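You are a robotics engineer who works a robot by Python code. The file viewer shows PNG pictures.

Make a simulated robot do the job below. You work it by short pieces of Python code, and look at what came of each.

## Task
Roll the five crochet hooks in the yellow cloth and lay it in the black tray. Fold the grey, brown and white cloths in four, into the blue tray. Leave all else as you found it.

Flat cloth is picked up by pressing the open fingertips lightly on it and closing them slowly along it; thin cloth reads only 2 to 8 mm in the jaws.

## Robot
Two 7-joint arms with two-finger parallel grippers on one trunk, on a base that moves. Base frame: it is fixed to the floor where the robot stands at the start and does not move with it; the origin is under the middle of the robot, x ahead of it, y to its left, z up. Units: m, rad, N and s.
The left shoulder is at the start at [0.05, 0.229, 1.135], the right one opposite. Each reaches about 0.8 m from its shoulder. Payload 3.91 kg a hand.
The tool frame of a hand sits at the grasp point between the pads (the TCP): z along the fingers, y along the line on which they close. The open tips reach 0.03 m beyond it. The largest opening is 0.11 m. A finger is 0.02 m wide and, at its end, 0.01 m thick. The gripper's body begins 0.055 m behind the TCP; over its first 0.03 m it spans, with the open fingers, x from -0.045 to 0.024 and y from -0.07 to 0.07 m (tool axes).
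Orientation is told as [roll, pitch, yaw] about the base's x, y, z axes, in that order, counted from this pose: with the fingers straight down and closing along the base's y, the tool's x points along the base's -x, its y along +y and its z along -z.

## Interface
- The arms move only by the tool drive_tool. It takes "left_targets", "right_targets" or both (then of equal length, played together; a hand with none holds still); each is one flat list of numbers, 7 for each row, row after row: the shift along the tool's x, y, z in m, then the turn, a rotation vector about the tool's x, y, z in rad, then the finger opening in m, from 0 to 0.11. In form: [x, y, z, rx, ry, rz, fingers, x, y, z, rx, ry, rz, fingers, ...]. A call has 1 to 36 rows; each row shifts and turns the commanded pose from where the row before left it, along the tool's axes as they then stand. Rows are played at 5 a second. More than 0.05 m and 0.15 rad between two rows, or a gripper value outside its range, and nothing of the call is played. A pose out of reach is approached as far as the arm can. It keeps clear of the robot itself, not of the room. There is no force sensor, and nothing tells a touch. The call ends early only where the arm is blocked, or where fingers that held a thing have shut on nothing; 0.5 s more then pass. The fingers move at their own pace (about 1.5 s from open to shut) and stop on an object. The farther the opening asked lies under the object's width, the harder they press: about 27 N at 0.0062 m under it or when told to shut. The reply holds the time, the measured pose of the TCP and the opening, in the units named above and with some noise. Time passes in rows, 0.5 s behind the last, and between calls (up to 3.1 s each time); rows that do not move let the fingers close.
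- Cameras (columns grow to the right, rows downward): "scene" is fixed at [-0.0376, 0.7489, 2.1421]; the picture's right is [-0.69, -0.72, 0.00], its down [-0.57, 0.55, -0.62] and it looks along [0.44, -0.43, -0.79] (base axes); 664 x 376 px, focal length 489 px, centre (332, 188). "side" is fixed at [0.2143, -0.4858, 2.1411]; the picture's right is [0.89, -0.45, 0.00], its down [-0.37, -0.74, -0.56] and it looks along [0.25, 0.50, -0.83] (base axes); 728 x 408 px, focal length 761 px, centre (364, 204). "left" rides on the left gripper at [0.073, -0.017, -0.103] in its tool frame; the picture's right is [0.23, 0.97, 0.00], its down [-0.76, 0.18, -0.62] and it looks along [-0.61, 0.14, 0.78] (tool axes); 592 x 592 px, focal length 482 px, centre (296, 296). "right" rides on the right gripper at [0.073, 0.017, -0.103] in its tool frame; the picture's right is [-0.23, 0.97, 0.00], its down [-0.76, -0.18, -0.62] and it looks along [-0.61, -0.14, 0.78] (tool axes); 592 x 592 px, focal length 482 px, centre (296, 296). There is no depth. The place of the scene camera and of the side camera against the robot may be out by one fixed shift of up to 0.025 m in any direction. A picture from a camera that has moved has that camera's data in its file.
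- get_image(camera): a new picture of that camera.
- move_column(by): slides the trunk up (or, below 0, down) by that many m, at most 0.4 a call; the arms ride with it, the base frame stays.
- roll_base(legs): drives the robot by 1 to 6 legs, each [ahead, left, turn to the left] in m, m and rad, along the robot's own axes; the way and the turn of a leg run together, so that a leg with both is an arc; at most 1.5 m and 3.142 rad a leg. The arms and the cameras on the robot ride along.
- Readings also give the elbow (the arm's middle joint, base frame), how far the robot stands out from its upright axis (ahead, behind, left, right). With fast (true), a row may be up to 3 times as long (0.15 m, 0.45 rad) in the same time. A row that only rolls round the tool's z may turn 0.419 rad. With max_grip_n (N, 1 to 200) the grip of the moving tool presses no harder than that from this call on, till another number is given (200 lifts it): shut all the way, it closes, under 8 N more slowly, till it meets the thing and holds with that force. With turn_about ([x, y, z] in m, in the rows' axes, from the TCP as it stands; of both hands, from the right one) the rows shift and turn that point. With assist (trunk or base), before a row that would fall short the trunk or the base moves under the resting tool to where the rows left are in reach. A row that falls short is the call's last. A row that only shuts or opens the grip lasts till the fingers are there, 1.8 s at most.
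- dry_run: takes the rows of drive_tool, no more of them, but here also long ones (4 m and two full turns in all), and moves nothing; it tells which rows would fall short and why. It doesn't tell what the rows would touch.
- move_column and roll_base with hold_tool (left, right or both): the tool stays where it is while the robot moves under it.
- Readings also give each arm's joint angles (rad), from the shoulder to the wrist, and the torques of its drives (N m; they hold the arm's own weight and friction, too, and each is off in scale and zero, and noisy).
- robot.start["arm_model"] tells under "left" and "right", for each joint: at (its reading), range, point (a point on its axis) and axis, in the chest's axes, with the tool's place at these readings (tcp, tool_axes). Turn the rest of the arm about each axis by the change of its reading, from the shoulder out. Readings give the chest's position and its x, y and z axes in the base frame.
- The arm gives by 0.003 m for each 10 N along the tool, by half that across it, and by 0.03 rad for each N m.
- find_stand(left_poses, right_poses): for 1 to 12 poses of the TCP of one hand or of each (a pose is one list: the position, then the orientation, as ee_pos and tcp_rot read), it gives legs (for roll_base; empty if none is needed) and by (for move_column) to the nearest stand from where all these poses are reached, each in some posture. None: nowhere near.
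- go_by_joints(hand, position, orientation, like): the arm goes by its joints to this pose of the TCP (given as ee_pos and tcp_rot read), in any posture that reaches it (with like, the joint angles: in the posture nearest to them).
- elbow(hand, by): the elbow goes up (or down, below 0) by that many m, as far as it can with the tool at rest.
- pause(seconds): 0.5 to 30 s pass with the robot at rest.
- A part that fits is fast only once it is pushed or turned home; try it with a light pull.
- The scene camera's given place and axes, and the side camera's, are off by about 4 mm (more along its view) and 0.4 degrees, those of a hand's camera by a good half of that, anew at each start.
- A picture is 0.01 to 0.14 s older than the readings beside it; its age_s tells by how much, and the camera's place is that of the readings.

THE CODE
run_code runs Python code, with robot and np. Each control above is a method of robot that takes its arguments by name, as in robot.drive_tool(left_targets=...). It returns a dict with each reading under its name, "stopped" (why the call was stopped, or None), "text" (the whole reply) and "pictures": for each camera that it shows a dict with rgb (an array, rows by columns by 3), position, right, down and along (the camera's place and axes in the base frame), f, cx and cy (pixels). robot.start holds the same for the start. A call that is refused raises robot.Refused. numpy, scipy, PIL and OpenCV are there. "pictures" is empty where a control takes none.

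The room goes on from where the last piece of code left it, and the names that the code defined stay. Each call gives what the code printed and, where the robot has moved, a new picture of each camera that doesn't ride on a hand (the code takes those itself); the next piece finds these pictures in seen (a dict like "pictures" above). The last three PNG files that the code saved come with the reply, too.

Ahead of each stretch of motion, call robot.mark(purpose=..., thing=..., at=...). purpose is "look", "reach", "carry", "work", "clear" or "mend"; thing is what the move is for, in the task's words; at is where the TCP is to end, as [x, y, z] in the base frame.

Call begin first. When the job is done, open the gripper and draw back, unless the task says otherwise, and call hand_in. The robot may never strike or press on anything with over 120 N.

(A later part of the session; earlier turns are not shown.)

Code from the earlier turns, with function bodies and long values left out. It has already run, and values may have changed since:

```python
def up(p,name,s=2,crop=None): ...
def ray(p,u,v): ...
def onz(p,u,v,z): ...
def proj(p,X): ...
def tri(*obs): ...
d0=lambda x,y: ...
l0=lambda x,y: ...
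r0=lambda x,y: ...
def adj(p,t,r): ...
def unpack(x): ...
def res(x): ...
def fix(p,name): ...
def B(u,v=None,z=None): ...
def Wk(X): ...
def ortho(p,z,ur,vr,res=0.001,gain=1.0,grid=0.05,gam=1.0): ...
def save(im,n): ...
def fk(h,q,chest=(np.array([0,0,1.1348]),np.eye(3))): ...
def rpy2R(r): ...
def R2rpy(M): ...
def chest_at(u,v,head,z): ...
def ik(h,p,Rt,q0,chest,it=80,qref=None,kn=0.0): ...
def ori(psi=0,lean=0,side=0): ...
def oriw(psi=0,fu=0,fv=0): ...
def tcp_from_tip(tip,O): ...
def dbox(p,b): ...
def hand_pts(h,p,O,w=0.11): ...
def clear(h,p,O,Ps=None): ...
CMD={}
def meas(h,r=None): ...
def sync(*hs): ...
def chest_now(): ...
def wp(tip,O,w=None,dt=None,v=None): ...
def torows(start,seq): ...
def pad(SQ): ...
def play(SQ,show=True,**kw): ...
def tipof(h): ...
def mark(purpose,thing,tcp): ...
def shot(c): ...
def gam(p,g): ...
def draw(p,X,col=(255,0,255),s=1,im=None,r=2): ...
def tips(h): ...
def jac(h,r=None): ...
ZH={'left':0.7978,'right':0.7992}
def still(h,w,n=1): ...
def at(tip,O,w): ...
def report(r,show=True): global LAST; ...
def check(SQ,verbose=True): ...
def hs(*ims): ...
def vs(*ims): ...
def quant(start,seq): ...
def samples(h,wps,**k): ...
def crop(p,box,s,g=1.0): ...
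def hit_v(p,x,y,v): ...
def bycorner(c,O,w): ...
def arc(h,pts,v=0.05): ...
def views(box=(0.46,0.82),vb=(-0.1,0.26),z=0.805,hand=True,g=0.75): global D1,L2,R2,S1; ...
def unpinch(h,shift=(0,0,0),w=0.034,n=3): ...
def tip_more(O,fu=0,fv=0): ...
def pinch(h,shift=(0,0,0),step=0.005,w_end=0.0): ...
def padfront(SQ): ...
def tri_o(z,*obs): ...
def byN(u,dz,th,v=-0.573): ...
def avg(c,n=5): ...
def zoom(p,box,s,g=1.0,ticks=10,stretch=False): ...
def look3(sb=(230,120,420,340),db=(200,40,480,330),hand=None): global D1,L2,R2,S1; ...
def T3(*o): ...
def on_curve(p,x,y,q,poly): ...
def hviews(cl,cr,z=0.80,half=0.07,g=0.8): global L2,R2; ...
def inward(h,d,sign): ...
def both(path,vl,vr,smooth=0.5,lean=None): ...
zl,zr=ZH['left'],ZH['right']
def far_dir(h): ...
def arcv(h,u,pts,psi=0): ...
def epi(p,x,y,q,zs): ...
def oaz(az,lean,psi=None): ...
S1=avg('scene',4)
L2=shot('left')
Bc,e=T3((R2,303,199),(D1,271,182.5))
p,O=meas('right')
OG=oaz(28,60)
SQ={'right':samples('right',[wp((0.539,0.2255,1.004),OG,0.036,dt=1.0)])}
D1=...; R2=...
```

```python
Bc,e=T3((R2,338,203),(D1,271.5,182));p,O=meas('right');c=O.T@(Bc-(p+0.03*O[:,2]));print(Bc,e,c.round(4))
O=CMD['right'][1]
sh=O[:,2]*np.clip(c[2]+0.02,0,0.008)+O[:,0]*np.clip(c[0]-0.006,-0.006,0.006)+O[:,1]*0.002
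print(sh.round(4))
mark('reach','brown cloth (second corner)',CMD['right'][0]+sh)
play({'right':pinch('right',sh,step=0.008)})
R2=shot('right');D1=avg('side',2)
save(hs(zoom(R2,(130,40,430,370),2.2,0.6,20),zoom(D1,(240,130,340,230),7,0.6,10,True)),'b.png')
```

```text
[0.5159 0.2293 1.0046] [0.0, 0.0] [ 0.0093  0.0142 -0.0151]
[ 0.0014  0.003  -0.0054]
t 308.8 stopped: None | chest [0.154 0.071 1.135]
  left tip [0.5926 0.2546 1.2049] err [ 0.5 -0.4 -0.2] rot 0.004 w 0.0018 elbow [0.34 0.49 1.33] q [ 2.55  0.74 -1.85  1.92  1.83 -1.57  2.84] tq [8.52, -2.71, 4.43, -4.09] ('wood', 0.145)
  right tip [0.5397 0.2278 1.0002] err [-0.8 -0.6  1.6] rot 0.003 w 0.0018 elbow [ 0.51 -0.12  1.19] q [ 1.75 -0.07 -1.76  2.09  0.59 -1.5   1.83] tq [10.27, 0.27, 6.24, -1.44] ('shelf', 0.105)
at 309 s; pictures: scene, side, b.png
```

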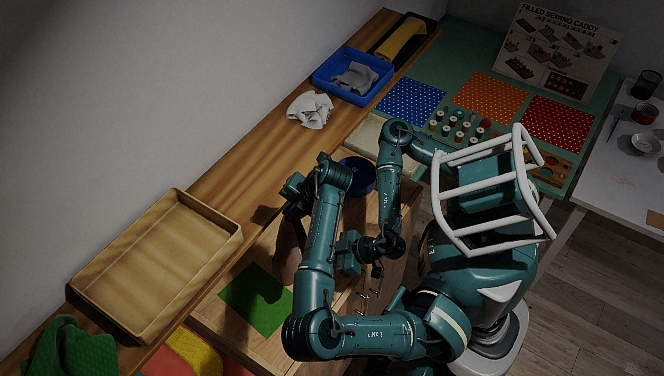

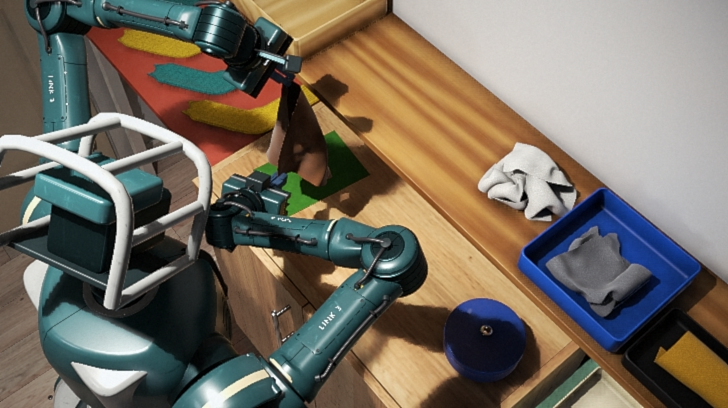

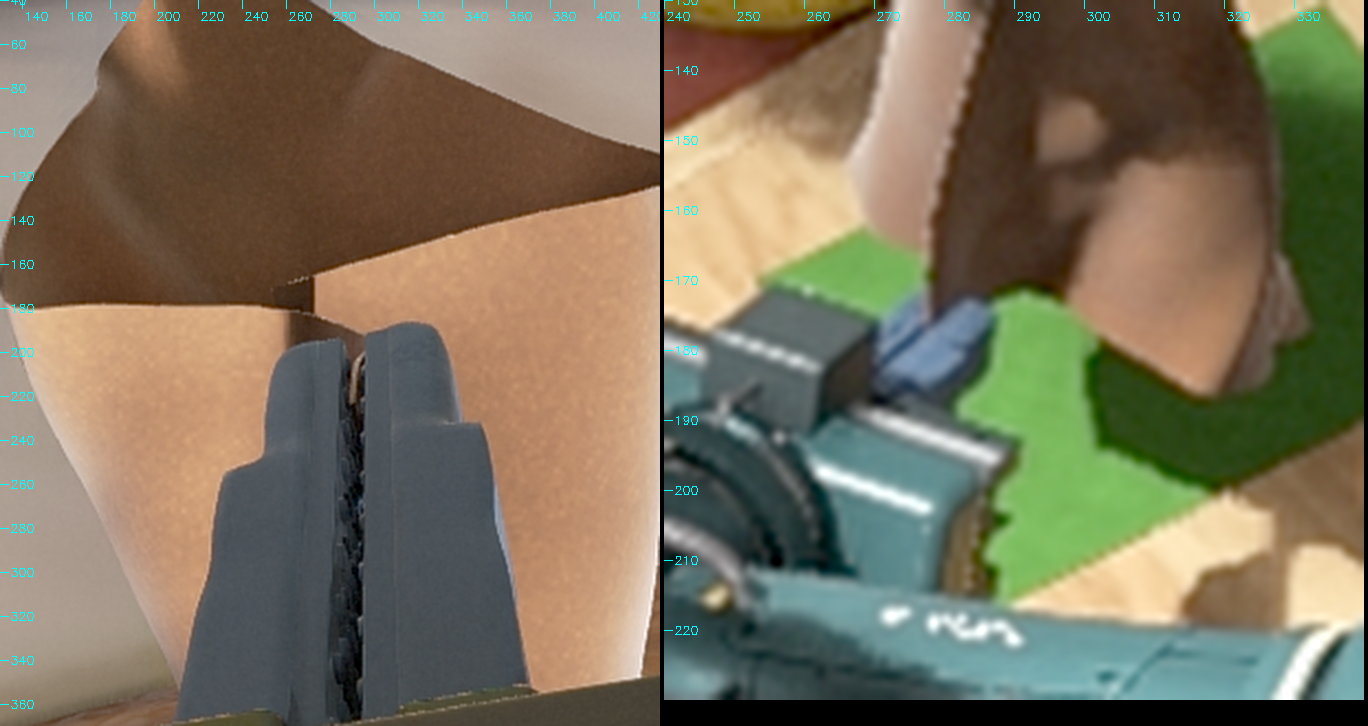

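```python
SQ={'left':samples('left',[wp((0.585,0.24,1.19),oriw(72,27,-8),dt=1.2),wp((0.565,0.20,1.14),oriw(36,18,-20),dt=1.2),wp((0.545,0.172,1.085),oriw(0,12,-22),dt=1.2)],smooth=0.6),
    'right':samples('right',[wp((0.545,0.12,1.03),oaz(58,46),dt=1.2),wp((0.548,0.022,1.055),oriw(80,10,32),dt=1.2),wp((0.545,-0.030,1.086),oriw(90,12,20),dt=1.2)],smooth=0.6)}
print([round(float(np.linalg.norm((a[0]+0.03*a[1][:,2])-(b[0]+0.03*b[1][:,2]))),3) for a,b in zip(SQ['left'],SQ['right'])])
if check(SQ):
    mark('work','brown cloth (spread it)',SQ['right'][-1][0]);play(SQ)
```

```text
[0.213, 0.21, 0.207, 0.203, 0.202, 0.201, 0.201, 0.2, 0.198, 0.195, 0.194, 0.195, 0.195, 0.195, 0.195, 0.194, 0.195, 0.197, 0.199, 0.201, 0.202]
left 21 rows; step [0.011 0.103] ikerr 0.0002 clear ('shelf', 0.083, 20) q [ 2.12  0.89 -1.67  2.11  1.97 -1.24  1.24]
right 21 rows; step [0.02  0.096] ikerr 0.0001 clear ('shelf', 0.055, 11) q [ 2.18  0.86 -1.72  2.1   1.98 -1.25 -0.33]
hands apart (0.129, 3) | every row is in reach
t 313.7 stopped: None | chest [0.154 0.071 1.136]
  left tip [0.5462 0.1717 1.0845] err [ 1.1 -0.4 -0.5] rot 0.004 w 0.0018 elbow [0.39 0.53 1.25] q [ 2.13  0.88 -1.68  2.11  1.96 -1.24  1.24] tq [9.79, -2.11, 5.43, -2.79] ('shelf', 0.082)
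  right tip [ 0.5441 -0.0305  1.0869] err [-0.9 -0.5  0.9] rot 0.003 w 0.0018 elbow [ 0.39 -0.38  1.25] q [ 2.14  0.87 -1.68  2.1   1.97 -1.26 -0.32] tq [9.48, -2.53, 5.95, -3.32] ('shelf', 0.074)
at 314 s; pictures: scene, side
```

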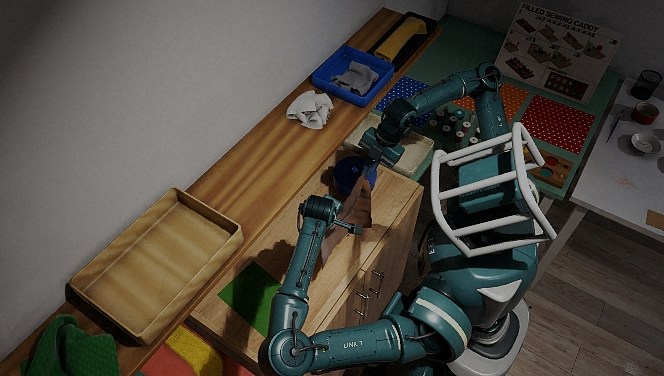

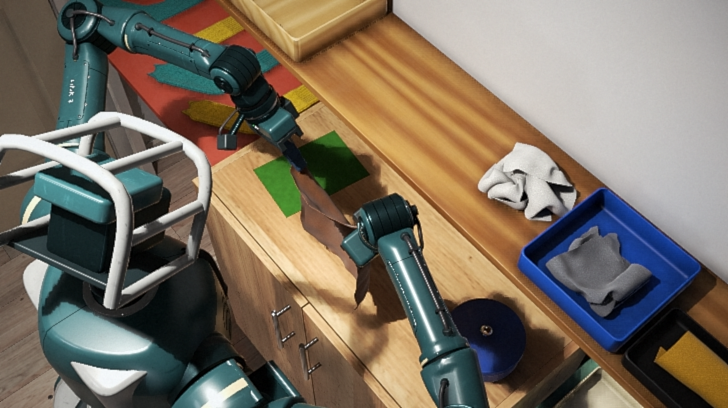

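```python
S1=avg('scene',4);D1=avg('side',3);R2=shot('right');L2=shot('left')
save(hs(zoom(S1,(290,150,410,290),6,0.5,10),zoom(D1,(260,130,450,340),4,0.7,10)),'a.png')
save(hs(gam(L2,0.7)['rgb'],gam(R2,0.6)['rgb']),'b.png')
```

```text
at 314 s; pictures: a.png, b.png
```

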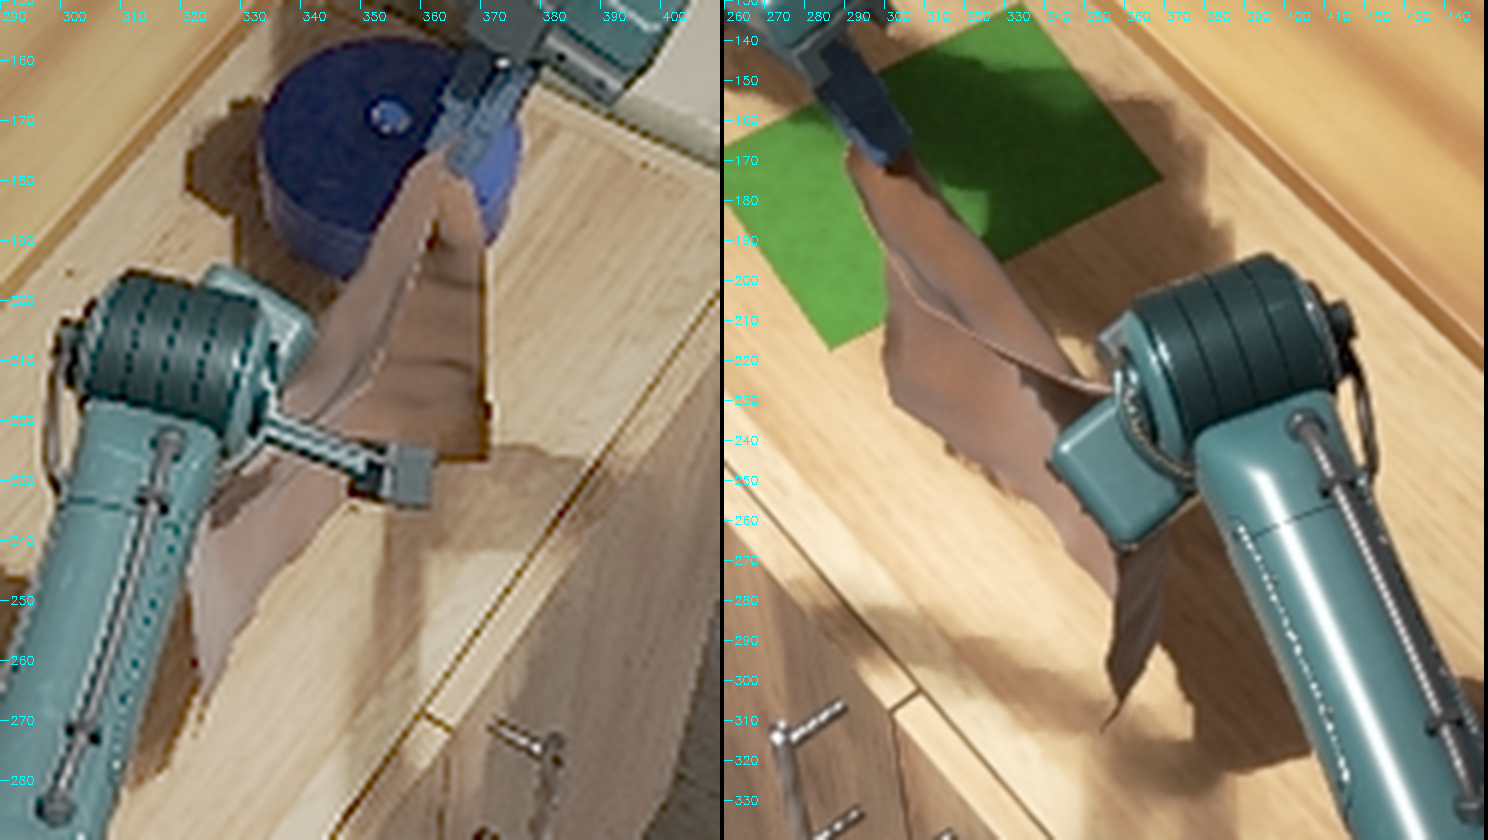

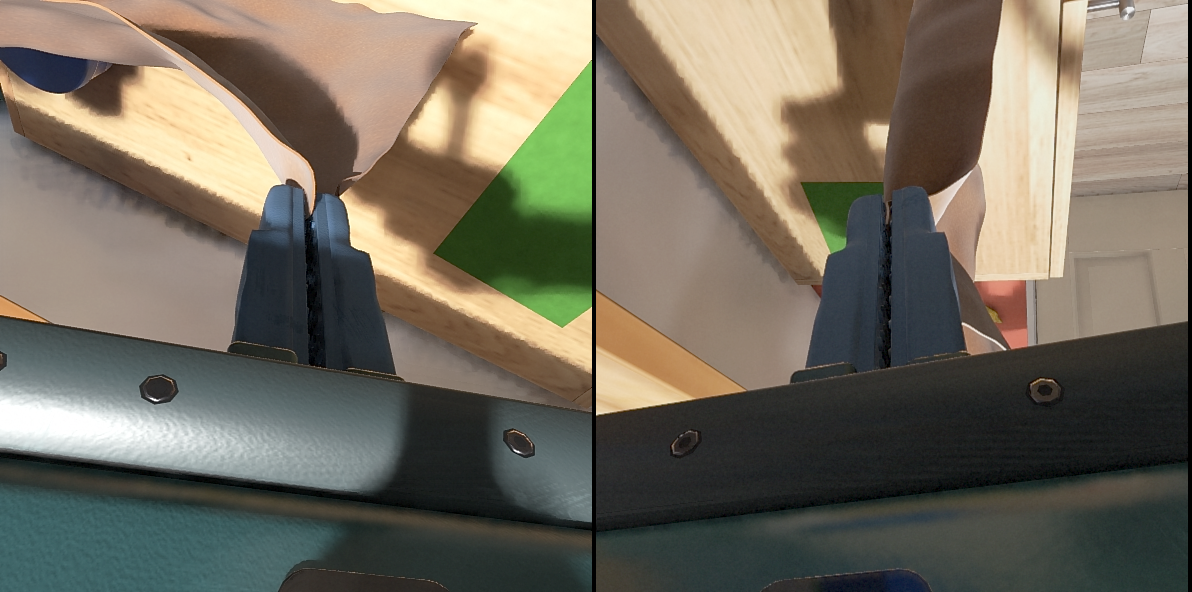

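```python
print('LL',T3((L2,476,24),(S1,324,266),(D1,301,231)))
print('LR',T3((S1,371,227),(D1,354,313)))
top=[(291,167),(294,182),(301,196),(313,209),(330,219),(345,225),(357,228)]
pts=[on_curve(L2,*q,D1,top) for q in[(305,165),(275,130),(235,85),(190,55),(150,25),(115,5)]];print(pts)
topS=[(363,175),(362,190),(357,200),(352,212),(345,219),(335,226),(327,229)]
pts2=[on_curve(D1,*q,S1,topS) for q in[(313,209),(330,219),(345,225),(357,228)]];print(pts2)
```

```text
LL (array([0.5413, 0.1836, 0.8785]), [0.0082, 0.0083, 0.0068])
LR (array([ 0.5069, -0.0219,  0.8683]), [0.0001, 0.0001])
[(array([0.5271, 0.1706, 1.0853]), 0.1), (array([0.5215, 0.1594, 1.0838]), 0.1), (array([0.5881, 0.0832, 0.9566]), 0.0), (array([0.5538, 0.0842, 1.0066]), 0.1), (array([0.5239, 0.0964, 1.0521]), 0.1), (array([0.5135, 0.0962, 1.0687]), 0.9)]
[(array([0.5119, 0.0915, 1.0774]), 0.5), (array([0.5212, 0.0568, 1.0785]), 0.0), (array([0.5836, 0.0982, 0.9488]), 0.0), (array([0.5356, 0.0029, 1.1015]), 0.1)]
at 314 s; pictures: none, as the robot has not moved
```

```python
def both2(path,vl,vr,psl,psr,smooth=0.5):
    SQ={}
    for h,psi,sg,vv in(('left',psl,-1,vl),('right',psr,1,vr)):
        SQ[h]=samples(h,[wp((u,vv,ZH[h]+dz),oriw(psi,fu,sg*le),dt=dt) for u,dz,fu,le,dt in path],smooth=smooth)
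    return SQ
path=[(0.505,0.238,6,18,1.0),(0.548,0.205,8,16,0.7),(0.60,0.168,14,15,0.8),(0.66,0.10,25,15,1.2)]
SQ=both2(path,0.175,-0.035,0,90)
if check(SQ):
    mark('work','brown cloth (lay the lower half)',SQ['right'][-1][0]);play(SQ)
    views(box=(0.46,0.80),vb=(-0.12,0.28),z=0.80,g=0.8)
```

```text
left 21 rows; step [0.015 0.032] ikerr 0.0002 clear ('shelf', 0.035, 16) q [ 1.78  0.72 -1.98  1.96  1.23 -0.89  1.39]
right 21 rows; step [0.015 0.032] ikerr 0.0002 clear ('shelf', 0.011, 15) q [ 1.79  0.72 -1.98  1.96  1.23 -0.89 -0.19]
hands apart (0.139, 20) | every row is in reach
t 318.7 stopped: None | chest [0.154 0.071 1.135]
  left tip [0.6617 0.1747 0.8978] err [ 1.5 -0.2 -0.1] rot 0.007 w 0.0018 elbow [0.45 0.49 1.18] q [ 1.79  0.71 -1.99  1.96  1.23 -0.88  1.4 ] tq [12.2, -0.17, 6.28, -0.34] ('shelf', 0.038)
  right tip [ 0.6592 -0.0354  0.8998] err [-0.7 -0.4  0.6] rot 0.002 w 0.0018 elbow [ 0.44 -0.35  1.18] q [ 1.8   0.72 -1.99  1.96  1.24 -0.88 -0.19] tq [12.58, -1.25, 6.75, -1.43] ('shelf', 0.038)
at 319 s; pictures: scene, side, a.png, b.png
```

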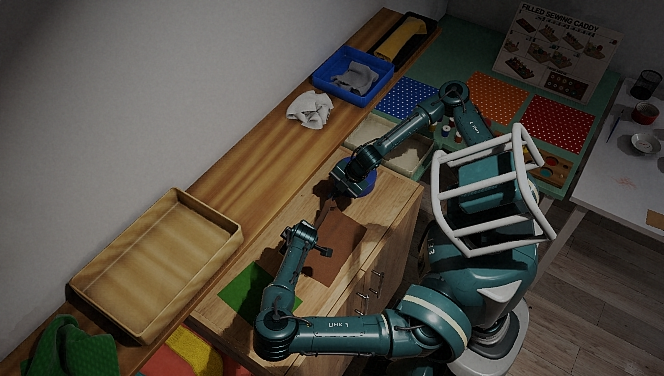

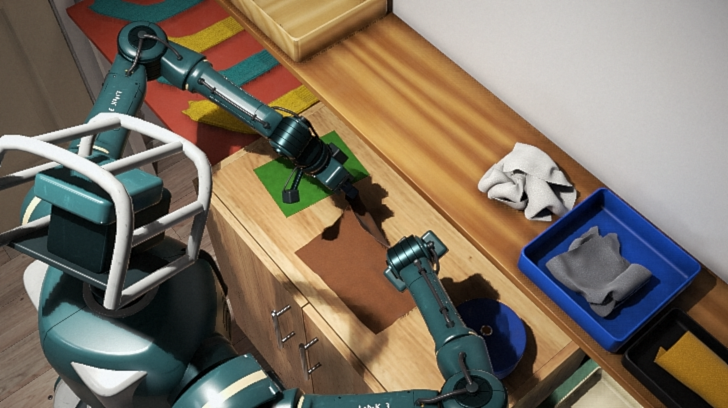

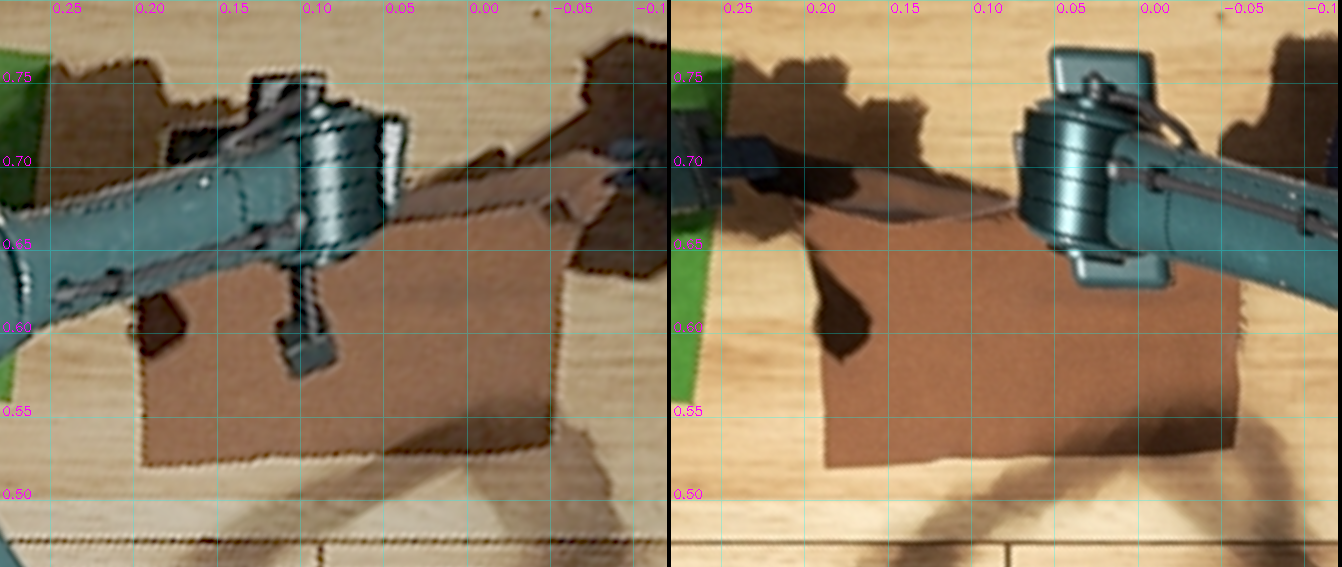

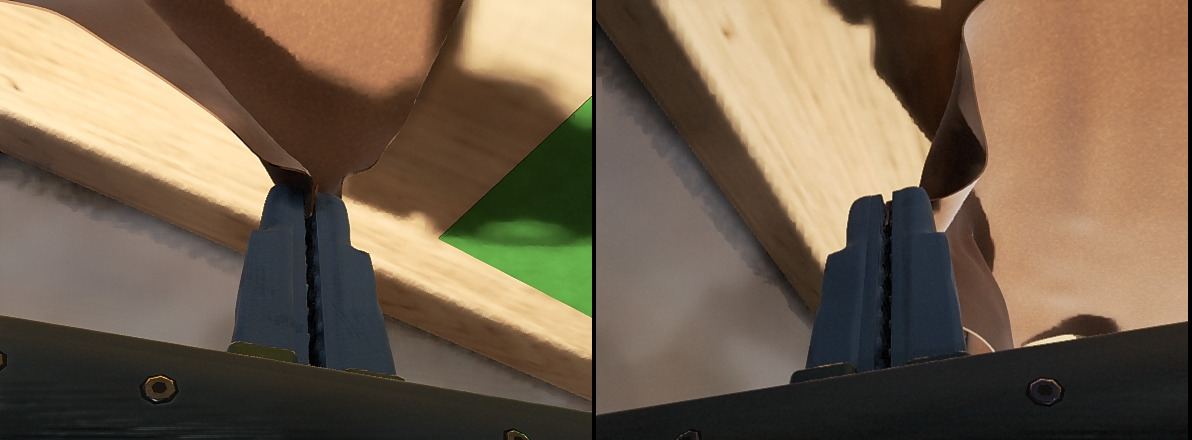

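```python
pl=[(0.635,0.179,0.098,25,16,.45),(0.598,0.180,0.088,24,19,.5),(0.565,0.180,0.062,24,23,.55),(0.543,0.179,0.035,24,26,.5),(0.535,0.178,0.017,24,28,.45)]
pr=[(0.640,-0.041,0.098,26,14,.45),(0.607,-0.043,0.088,28,13,.5),(0.577,-0.043,0.062,32,12,.55),(0.556,-0.043,0.035,36,11,.5),(0.549,-0.044,0.016,38,10,.45)]
SQ={'left':samples('left',[wp((u,v,zl+dz),oriw(0,fu,-le),dt=dt) for u,v,dz,fu,le,dt in pl],smooth=0.5),
    'right':samples('right',[wp((u,v,zr+dz),oriw(90,fu,le),dt=dt) for u,v,dz,fu,le,dt in pr],smooth=0.5)}
MINCLR=0.018
if check(SQ):
    mark('work','brown cloth (first fold)',SQ['right'][-1][0]);play(SQ)
    views(box=(0.46,0.72),vb=(-0.12,0.28),z=0.80,g=0.6)
    save(hs(ortho(L2,0.800,(0.49,0.67),(0.08,0.24),0.0003,grid=0.02,gam=0.6),ortho(R2,0.801,(0.49,0.67),(-0.10,0.06),0.0003,grid=0.02,gam=0.6)),'c.png')
```

```text
left 15 rows; step [0.015 0.024] ikerr 0.0001 clear ('shelf', 0.041, 0) q [ 1.48  0.98 -2.06  2.3   0.62 -0.7   1.73]
right 15 rows; step [0.015 0.027] ikerr 0.0002 clear ('shelf', 0.041, 0) q [ 1.5   0.73 -2.15  2.36  0.33 -1.22  0.45]
hands apart (0.14, 0) | every row is in reach
t 322.0 stopped: None | chest [0.154 0.071 1.135]
  left tip [0.5365 0.1778 0.8138] err [ 1.4 -0.3 -1. ] rot 0.005 w 0.0018 elbow [0.39 0.55 1.1 ] q [ 1.45  0.98 -2.03  2.3   0.62 -0.71  1.72] tq [8.93, 0.88, 4.83, 2.34] ('cab', 0.048)
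  right tip [ 0.5483 -0.0444  0.8158] err [-0.6 -0.4  0.7] rot 0.004 w 0.0018 elbow [ 0.44 -0.35  1.11] q [ 1.49  0.74 -2.14  2.36  0.33 -1.23  0.44] tq [9.36, -0.71, 4.9, 0.59] ('cab', 0.046)
at 322 s; pictures: scene, side, a.png, b.png, c.png
```

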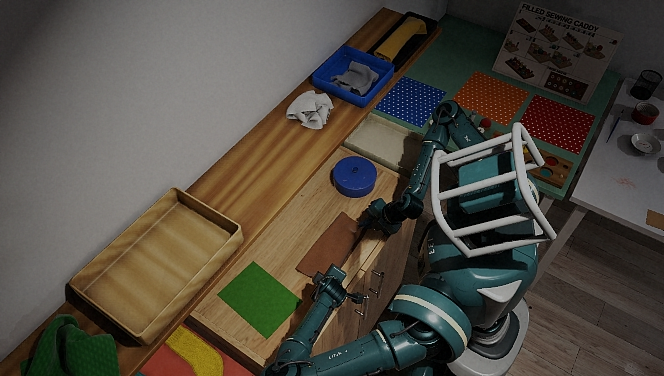

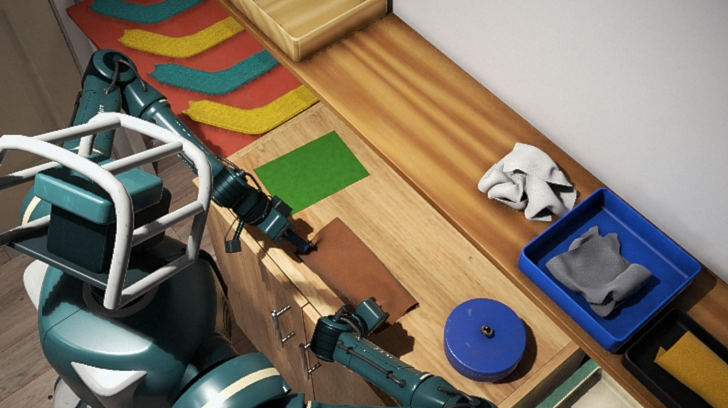

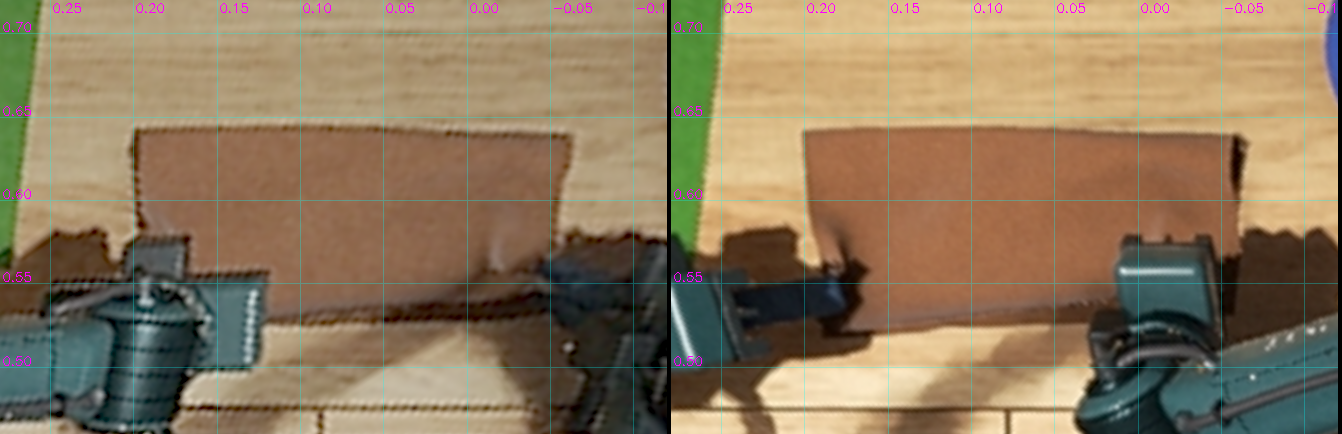

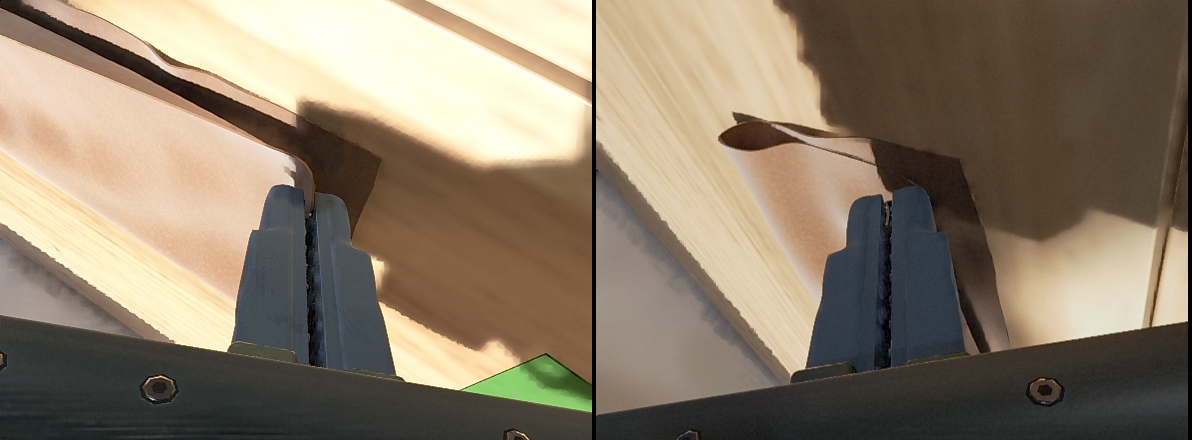

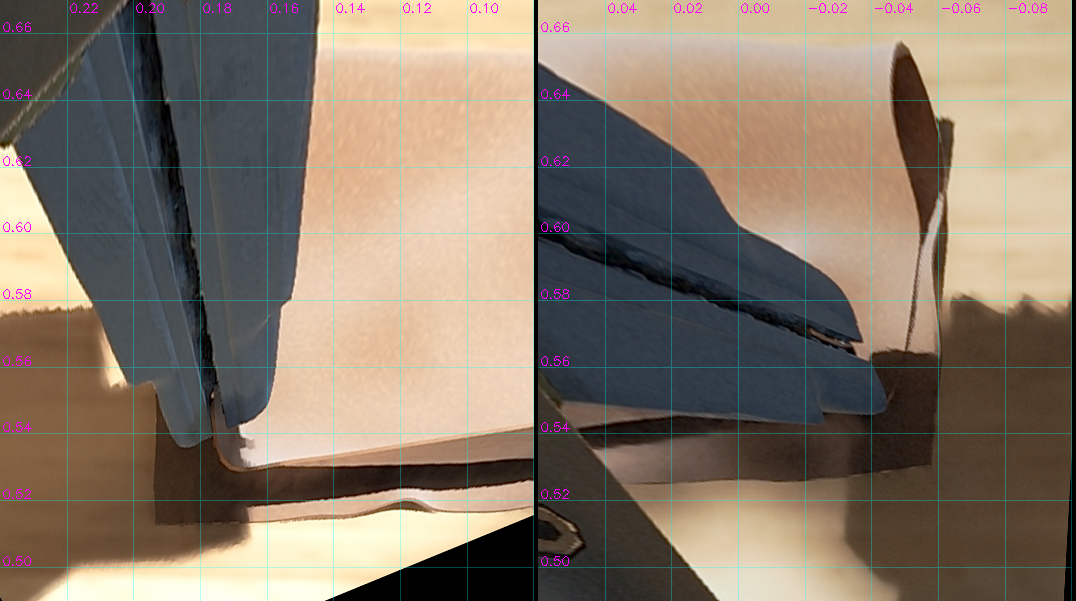

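```python
SQ={}
for h,tip,O,low,out in(('left',(0.533,0.180,zl+0.012),oriw(0,22,-30),np.array([0,1,0]),[0,0.028,0]),('right',(0.544,-0.045,zr+0.012),oriw(90,38,10),np.array([-1,0,0]),[-0.02,0,0.001])):
    s0=samples(h,[wp(tip,O,dt=0.4)],smooth=0.2)
    p=s0[-1][0];d=-O[:,1]*np.sign(O[:,1]@low)
    s1=[(p+d*0.004,O,0.012),(p+d*0.006,O,0.016),(p+d*0.006,O,0.016)]
    t=s1[-1][0]+0.03*O[:,2]
    O2=oriw(0,14,-20) if h=='left' else oriw(88,28,10)
    s2=samples(h,[wp(t+out,O,dt=0.6),wp(t+np.array(out)*1.4+[0,0,0.03],O2,dt=0.6)],start=s1[-1])
    SQ[h]=s0+s1+s2
if check(SQ):
    mark('clear','brown cloth',SQ['right'][-1][0]);play(SQ)
    views(box=(0.46,0.72),vb=(-0.12,0.28),z=0.80,g=0.6)
```

```text
left 14 rows; step [0.011 0.075] ikerr 0.0002 clear ('cab', 0.042, 2) q [ 1.75  0.99 -2.14  2.28  1.18 -0.8   1.4 ]
right 14 rows; step [0.011 0.06 ] ikerr 0.0002 clear ('cab', 0.044, 1) q [ 1.62  0.79 -2.07  2.44  0.69 -1.19  0.36]
hands apart (0.17, 0) | every row is in reach
t 325.4 stopped: None | chest [0.154 0.071 1.135]
  left tip [0.5343 0.2138 0.8423] err [ 1.9 -0.3 -0.4] rot 0.002 w 0.0158 elbow [0.39 0.55 1.16] q [ 1.78  0.98 -2.17  2.27  1.18 -0.78  1.41] tq [8.8, -0.61, 4.96, 0.87] ('cab', 0.098)
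  right tip [ 0.5209 -0.0459  0.8471] err [ 0.2 -0.6  0.8] rot 0.002 w 0.0163 elbow [ 0.44 -0.36  1.14] q [ 1.64  0.79 -2.08  2.44  0.69 -1.18  0.36] tq [9.0, -1.04, 4.96, 0.27] ('cab', 0.1)
at 325 s; pictures: scene, side, a.png, b.png
```

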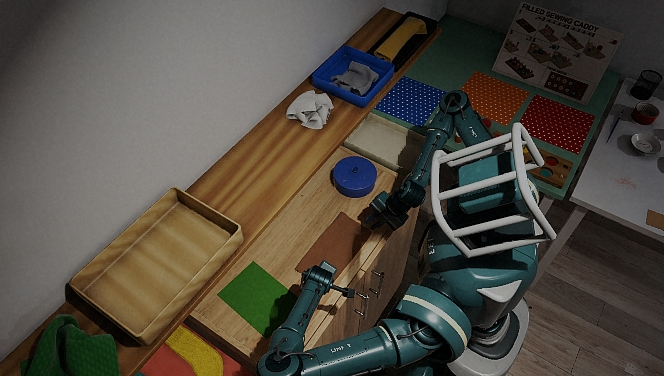

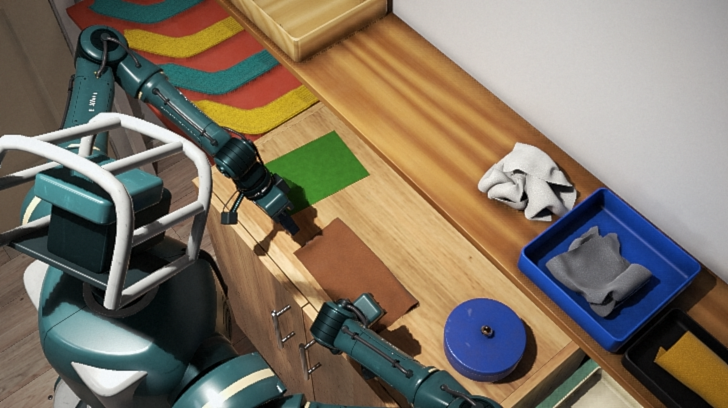

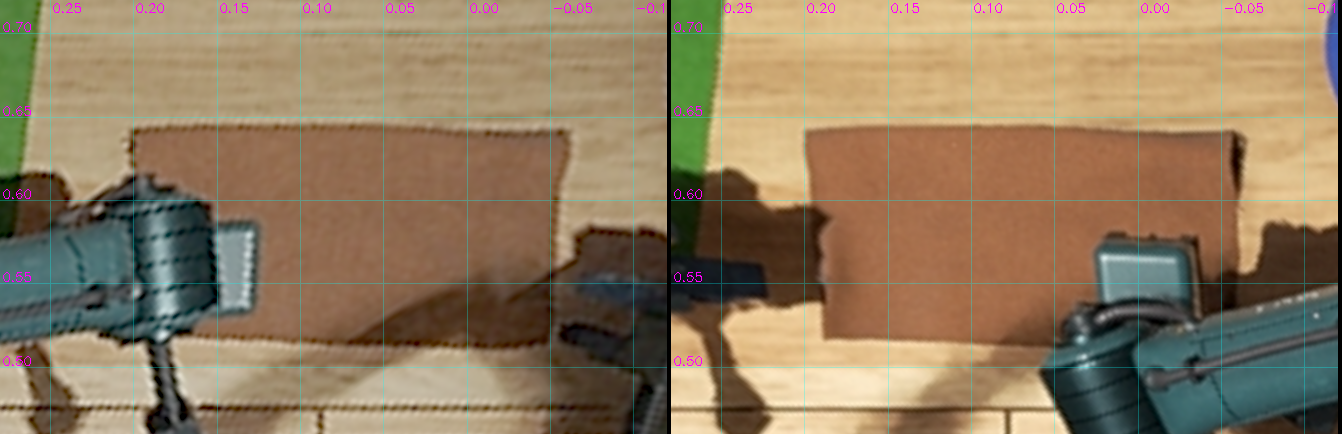

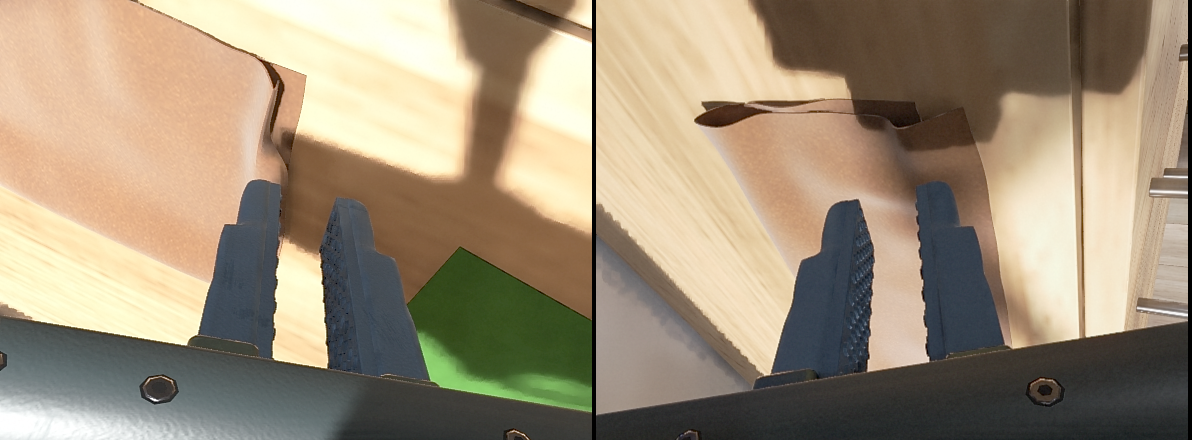

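```python
SQ={'left':samples('left',[wp((0.548,0.12,zl+0.06),oriw(0,8,-10),0.028,dt=0.9),wp((0.565,-0.015,zl+0.052),oriw(0,1,0),0.035,dt=1.1),wp((0.568,-0.045,zl+0.035),oriw(0,0,2),0.035,dt=0.5)],delay=0.4),
    'right':samples('right',[wp((0.525,-0.11,zr+0.08),oriw(68,14,12),0.024,dt=0.7),wp((0.53,-0.24,zr+0.115),oriw(0,0,12),0.038,dt=1.9)])}
if check(SQ):
    mark('reach','brown cloth (right short edge)',SQ['left'][-1][0]);play(SQ)
    L2=shot('left');R2=shot('right')
    save(hs(gam(L2,0.7)['rgb'],ortho(L2,0.799,(0.50,0.66),(-0.11,0.05),0.00027,grid=0.01,gam=0.7)),'b.png')
```

```text
left 17 rows; step [0.025 0.044] ikerr 0.0001 clear ('shelf', 0.051, 13) q [ 1.64 -0.18 -1.93  1.28  1.75 -1.27  1.42]
right 17 rows; step [0.022 0.13 ] ikerr 0.0001 clear ('shelf', 0.075, 14) q [ 1.92  1.36 -1.98  2.05  1.77 -1.35  0.65]
hands apart (0.081, 16) | every row is in reach
t 329.2 stopped: None | chest [0.154 0.071 1.136]
  left tip [ 0.5701 -0.0452  0.8321] err [ 2.1 -0.2 -0.7] rot 0.004 w 0.0347 elbow [0.51 0.22 1.14] q [ 1.62 -0.18 -1.92  1.26  1.73 -1.28  1.41] tq [13.12, 0.08, 5.71, -1.38] ('shelf', 0.051)
  right tip [ 0.5305 -0.2405  0.915 ] err [ 0.4 -0.5  0.8] rot 0.004 w 0.0382 elbow [ 0.28 -0.46  1.16] q [ 1.88  1.36 -1.94  2.05  1.76 -1.35  0.65] tq [8.04, -2.92, 6.28, -1.03] ('shelf', 0.075)
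at 329 s; pictures: scene, side, b.png
```

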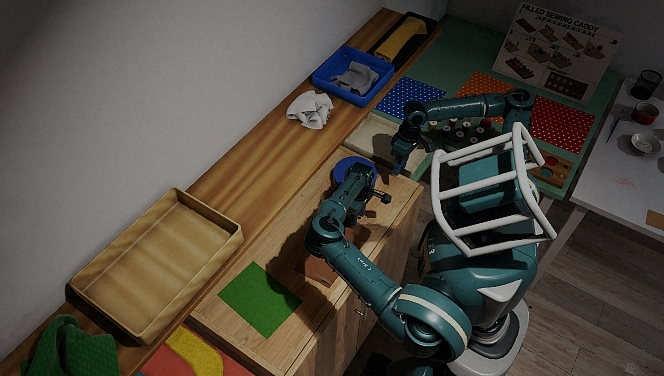

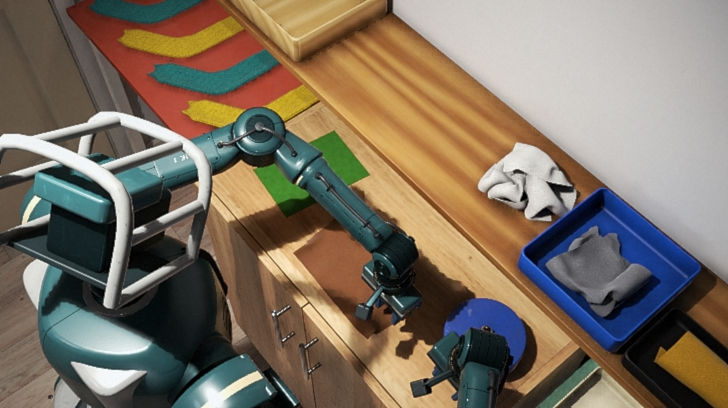

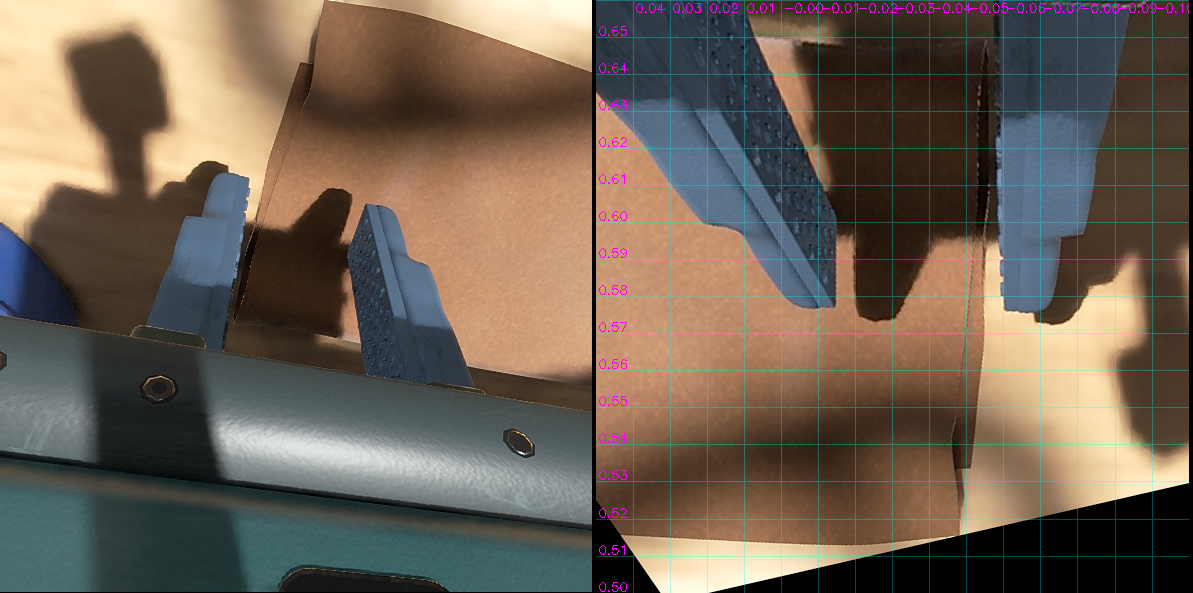

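```python
O=oriw(0,0,2.5)
SQ={'left':samples('left',[wp((0.568,-0.0465,zl+0.008),O,dt=0.5),wp((0.568,-0.0465,zl+0.0002),O,dt=0.5)])}
if check(SQ):
    mark('reach','brown cloth (right short edge)',SQ['left'][-1][0]);play(SQ)
    L2=shot('left');R2=shot('right')
    save(hs(zoom(L2,(160,40,456,336),2,0.7,20),zoom(R2,(440,0,592,240),2.5,0.6,40)),'b.png')
```

```text
left 7 rows; step [0.01  0.003] ikerr 0.0001 clear ('tin', 0.04, 6) q [ 1.56 -0.21 -1.97  1.22  1.7  -1.24  1.41]
hands apart (0.082, 0) | every row is in reach
t 330.9 stopped: None | chest [0.154 0.071 1.136]
  left tip [ 0.5706 -0.0474  0.7987] err [ 2.5 -0.9  0.7] rot 0.006 w 0.0347 elbow [0.5  0.22 1.12] q [ 1.55 -0.21 -1.96  1.21  1.68 -1.25  1.4 ] tq [11.15, 0.12, 4.64, -0.62] ('tin', 0.041)
  right tip [ 0.5302 -0.2405  0.9152] err [ 0.1 -0.4  1. ] rot 0.005 w 0.0382 elbow [ 0.28 -0.46  1.16] q [ 1.88  1.36 -1.94  2.05  1.76 -1.35  0.65] tq [7.37, -2.67, 6.51, -0.84] ('shelf', 0.076)
at 331 s; pictures: scene, side, b.png
```

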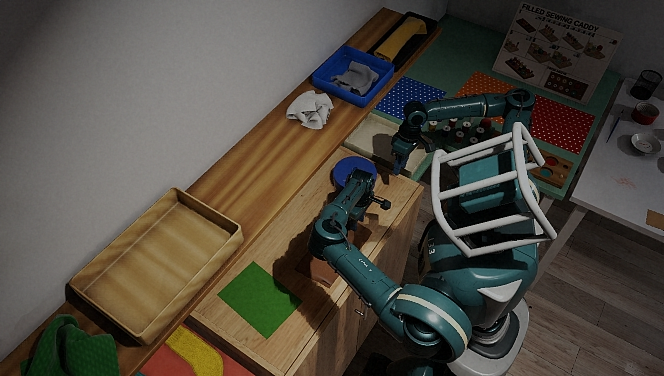

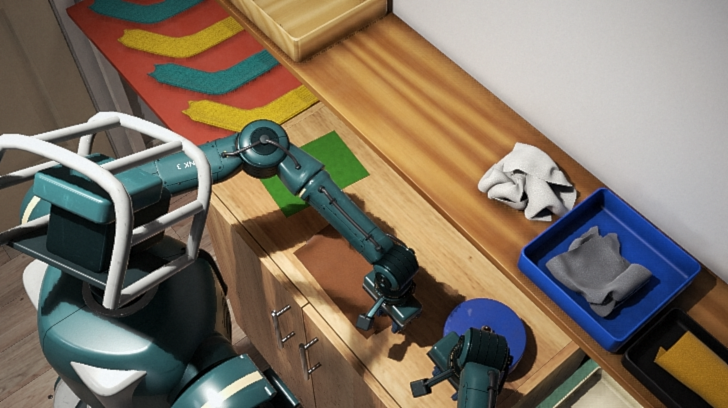

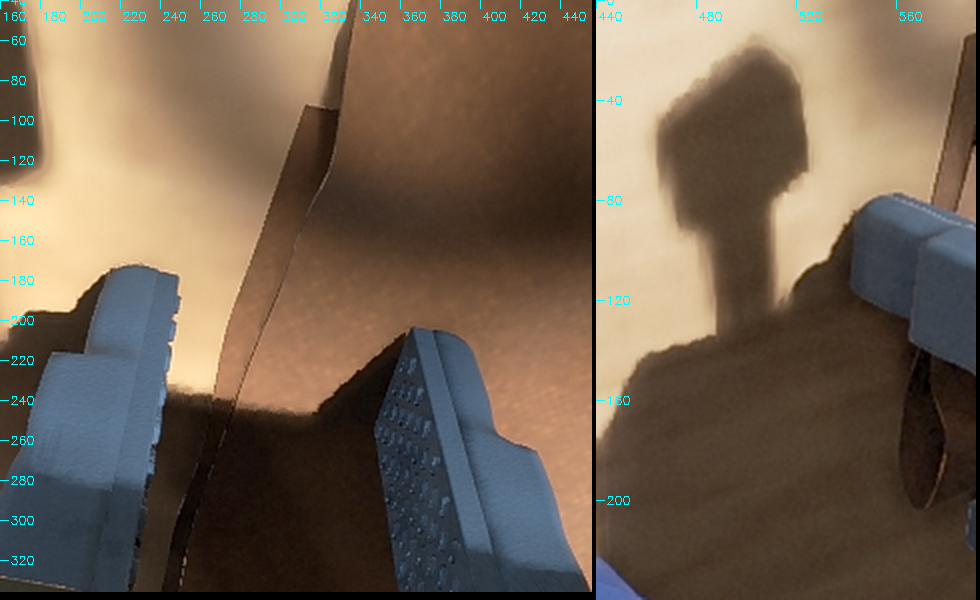

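```python
mark('reach','brown cloth (right short edge)',CMD['left'][0]+[0,0.015,0])
play({'left':pinch('left',(0,0.015,-0.0004))})
L2=shot('left');R2=shot('right')
save(hs(zoom(L2,(140,0,480,340),2,0.6,40),zoom(R2,(440,0,592,240),2.8,0.6,40)),'b.png')
```

```text
t 337.4 stopped: None | chest [0.154 0.071 1.136]
  left tip [ 0.5707 -0.0312  0.7995] err [2.6 0.3 1.9] rot 0.005 w 0.0045 elbow [0.51 0.23 1.13] q [ 1.58 -0.17 -1.98  1.27  1.7  -1.22  1.41] tq [10.42, -0.42, 3.75, -0.31] ('tin', 0.046)
  right tip [ 0.5296 -0.2403  0.9148] err [-0.5 -0.3  0.6] rot 0.005 w 0.0382 elbow [ 0.28 -0.46  1.15] q [ 1.88  1.37 -1.94  2.05  1.76 -1.35  0.65] tq [7.71, -2.87, 6.21, -1.13] ('shelf', 0.076)
at 337 s; pictures: scene, side, b.png
```

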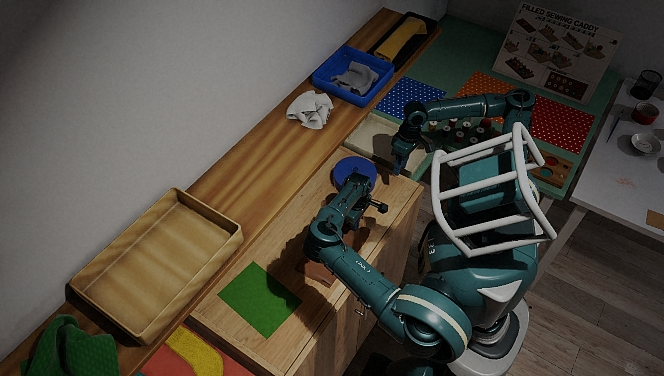

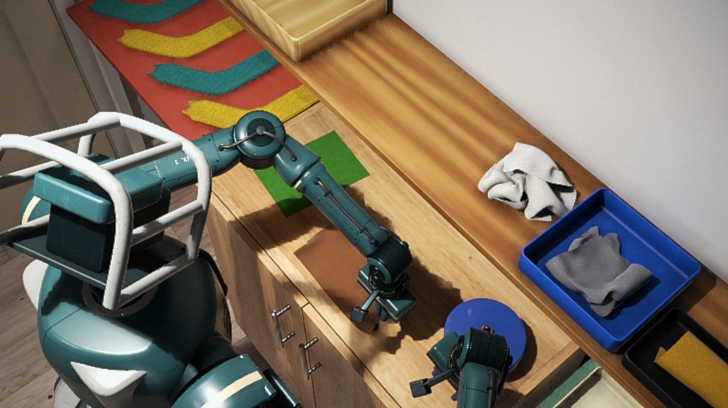

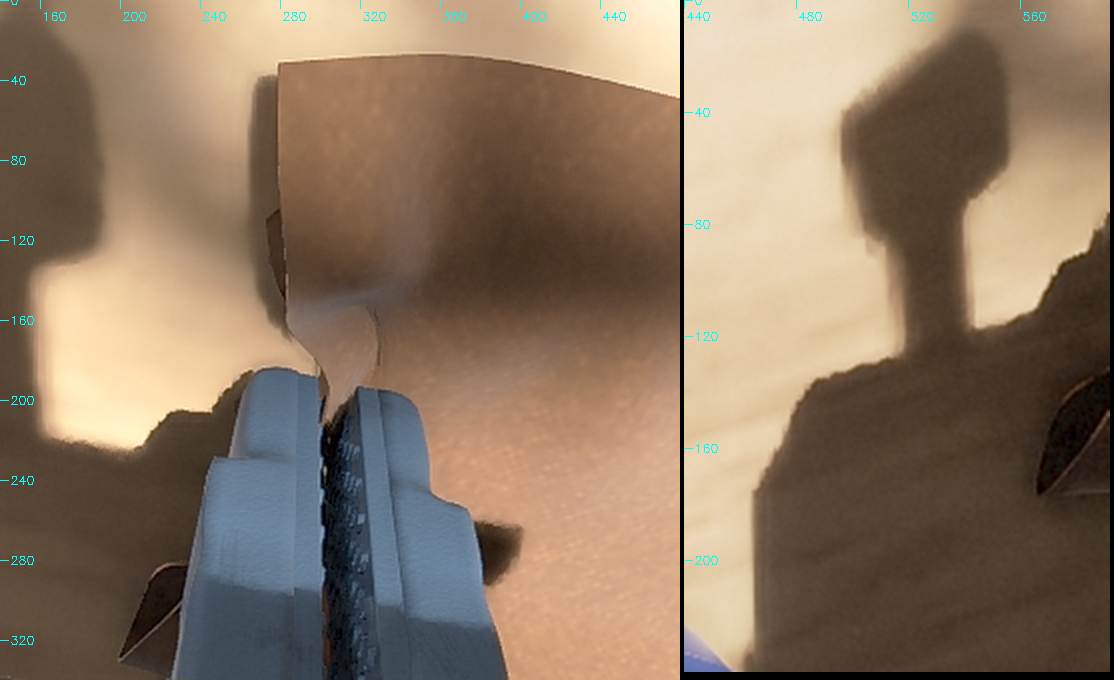

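```python
SQ={'left':arcv('left',0.568,[(-0.023,0.03,1,0,0.5),(0.005,0.066,3,-4,0.5),(0.05,0.087,4,-12,0.5),(0.10,0.084,3,-22,0.5),(0.14,0.060,2,-31,0.5),(0.162,0.033,0,-38,0.45),(0.169,0.018,0,-40,0.35)])}
if check(SQ):
    mark('work','brown cloth (second fold)',SQ['left'][-1][0]);play(SQ)
    views(box=(0.46,0.72),vb=(-0.05,0.28),z=0.80,g=0.7)
    save(hs(zoom(L2,(100,0,500,340),2.2,0.7,40),zoom(D1,(280,205,380,305),7.5,0.8,10,True)),'b.png')
```

```text
left 19 rows; step [0.021 0.067] ikerr 0.0001 clear ('cab', 0.043, 18) q [ 1.39  0.92 -1.84  1.87  1.91 -0.68  0.65]
hands apart (0.1, 0) | every row is in reach
t 341.6 stopped: None | chest [0.154 0.071 1.134]
  left tip [0.5697 0.1691 0.8154] err [ 1.5  0.  -0.3] rot 0.008 w 0.0019 elbow [0.4  0.54 1.09] q [ 1.38  0.92 -1.82  1.87  1.89 -0.69  0.67] tq [10.63, 1.21, 6.22, 1.34] ('cab', 0.044)
  right tip [ 0.5299 -0.2404  0.9146] err [-0.2 -0.4  0.4] rot 0.004 w 0.0382 elbow [ 0.28 -0.46  1.15] q [ 1.89  1.37 -1.94  2.05  1.77 -1.36  0.65] tq [7.67, -2.94, 6.54, -1.07] ('shelf', 0.076)
at 342 s; pictures: scene, side, a.png, b.png
```

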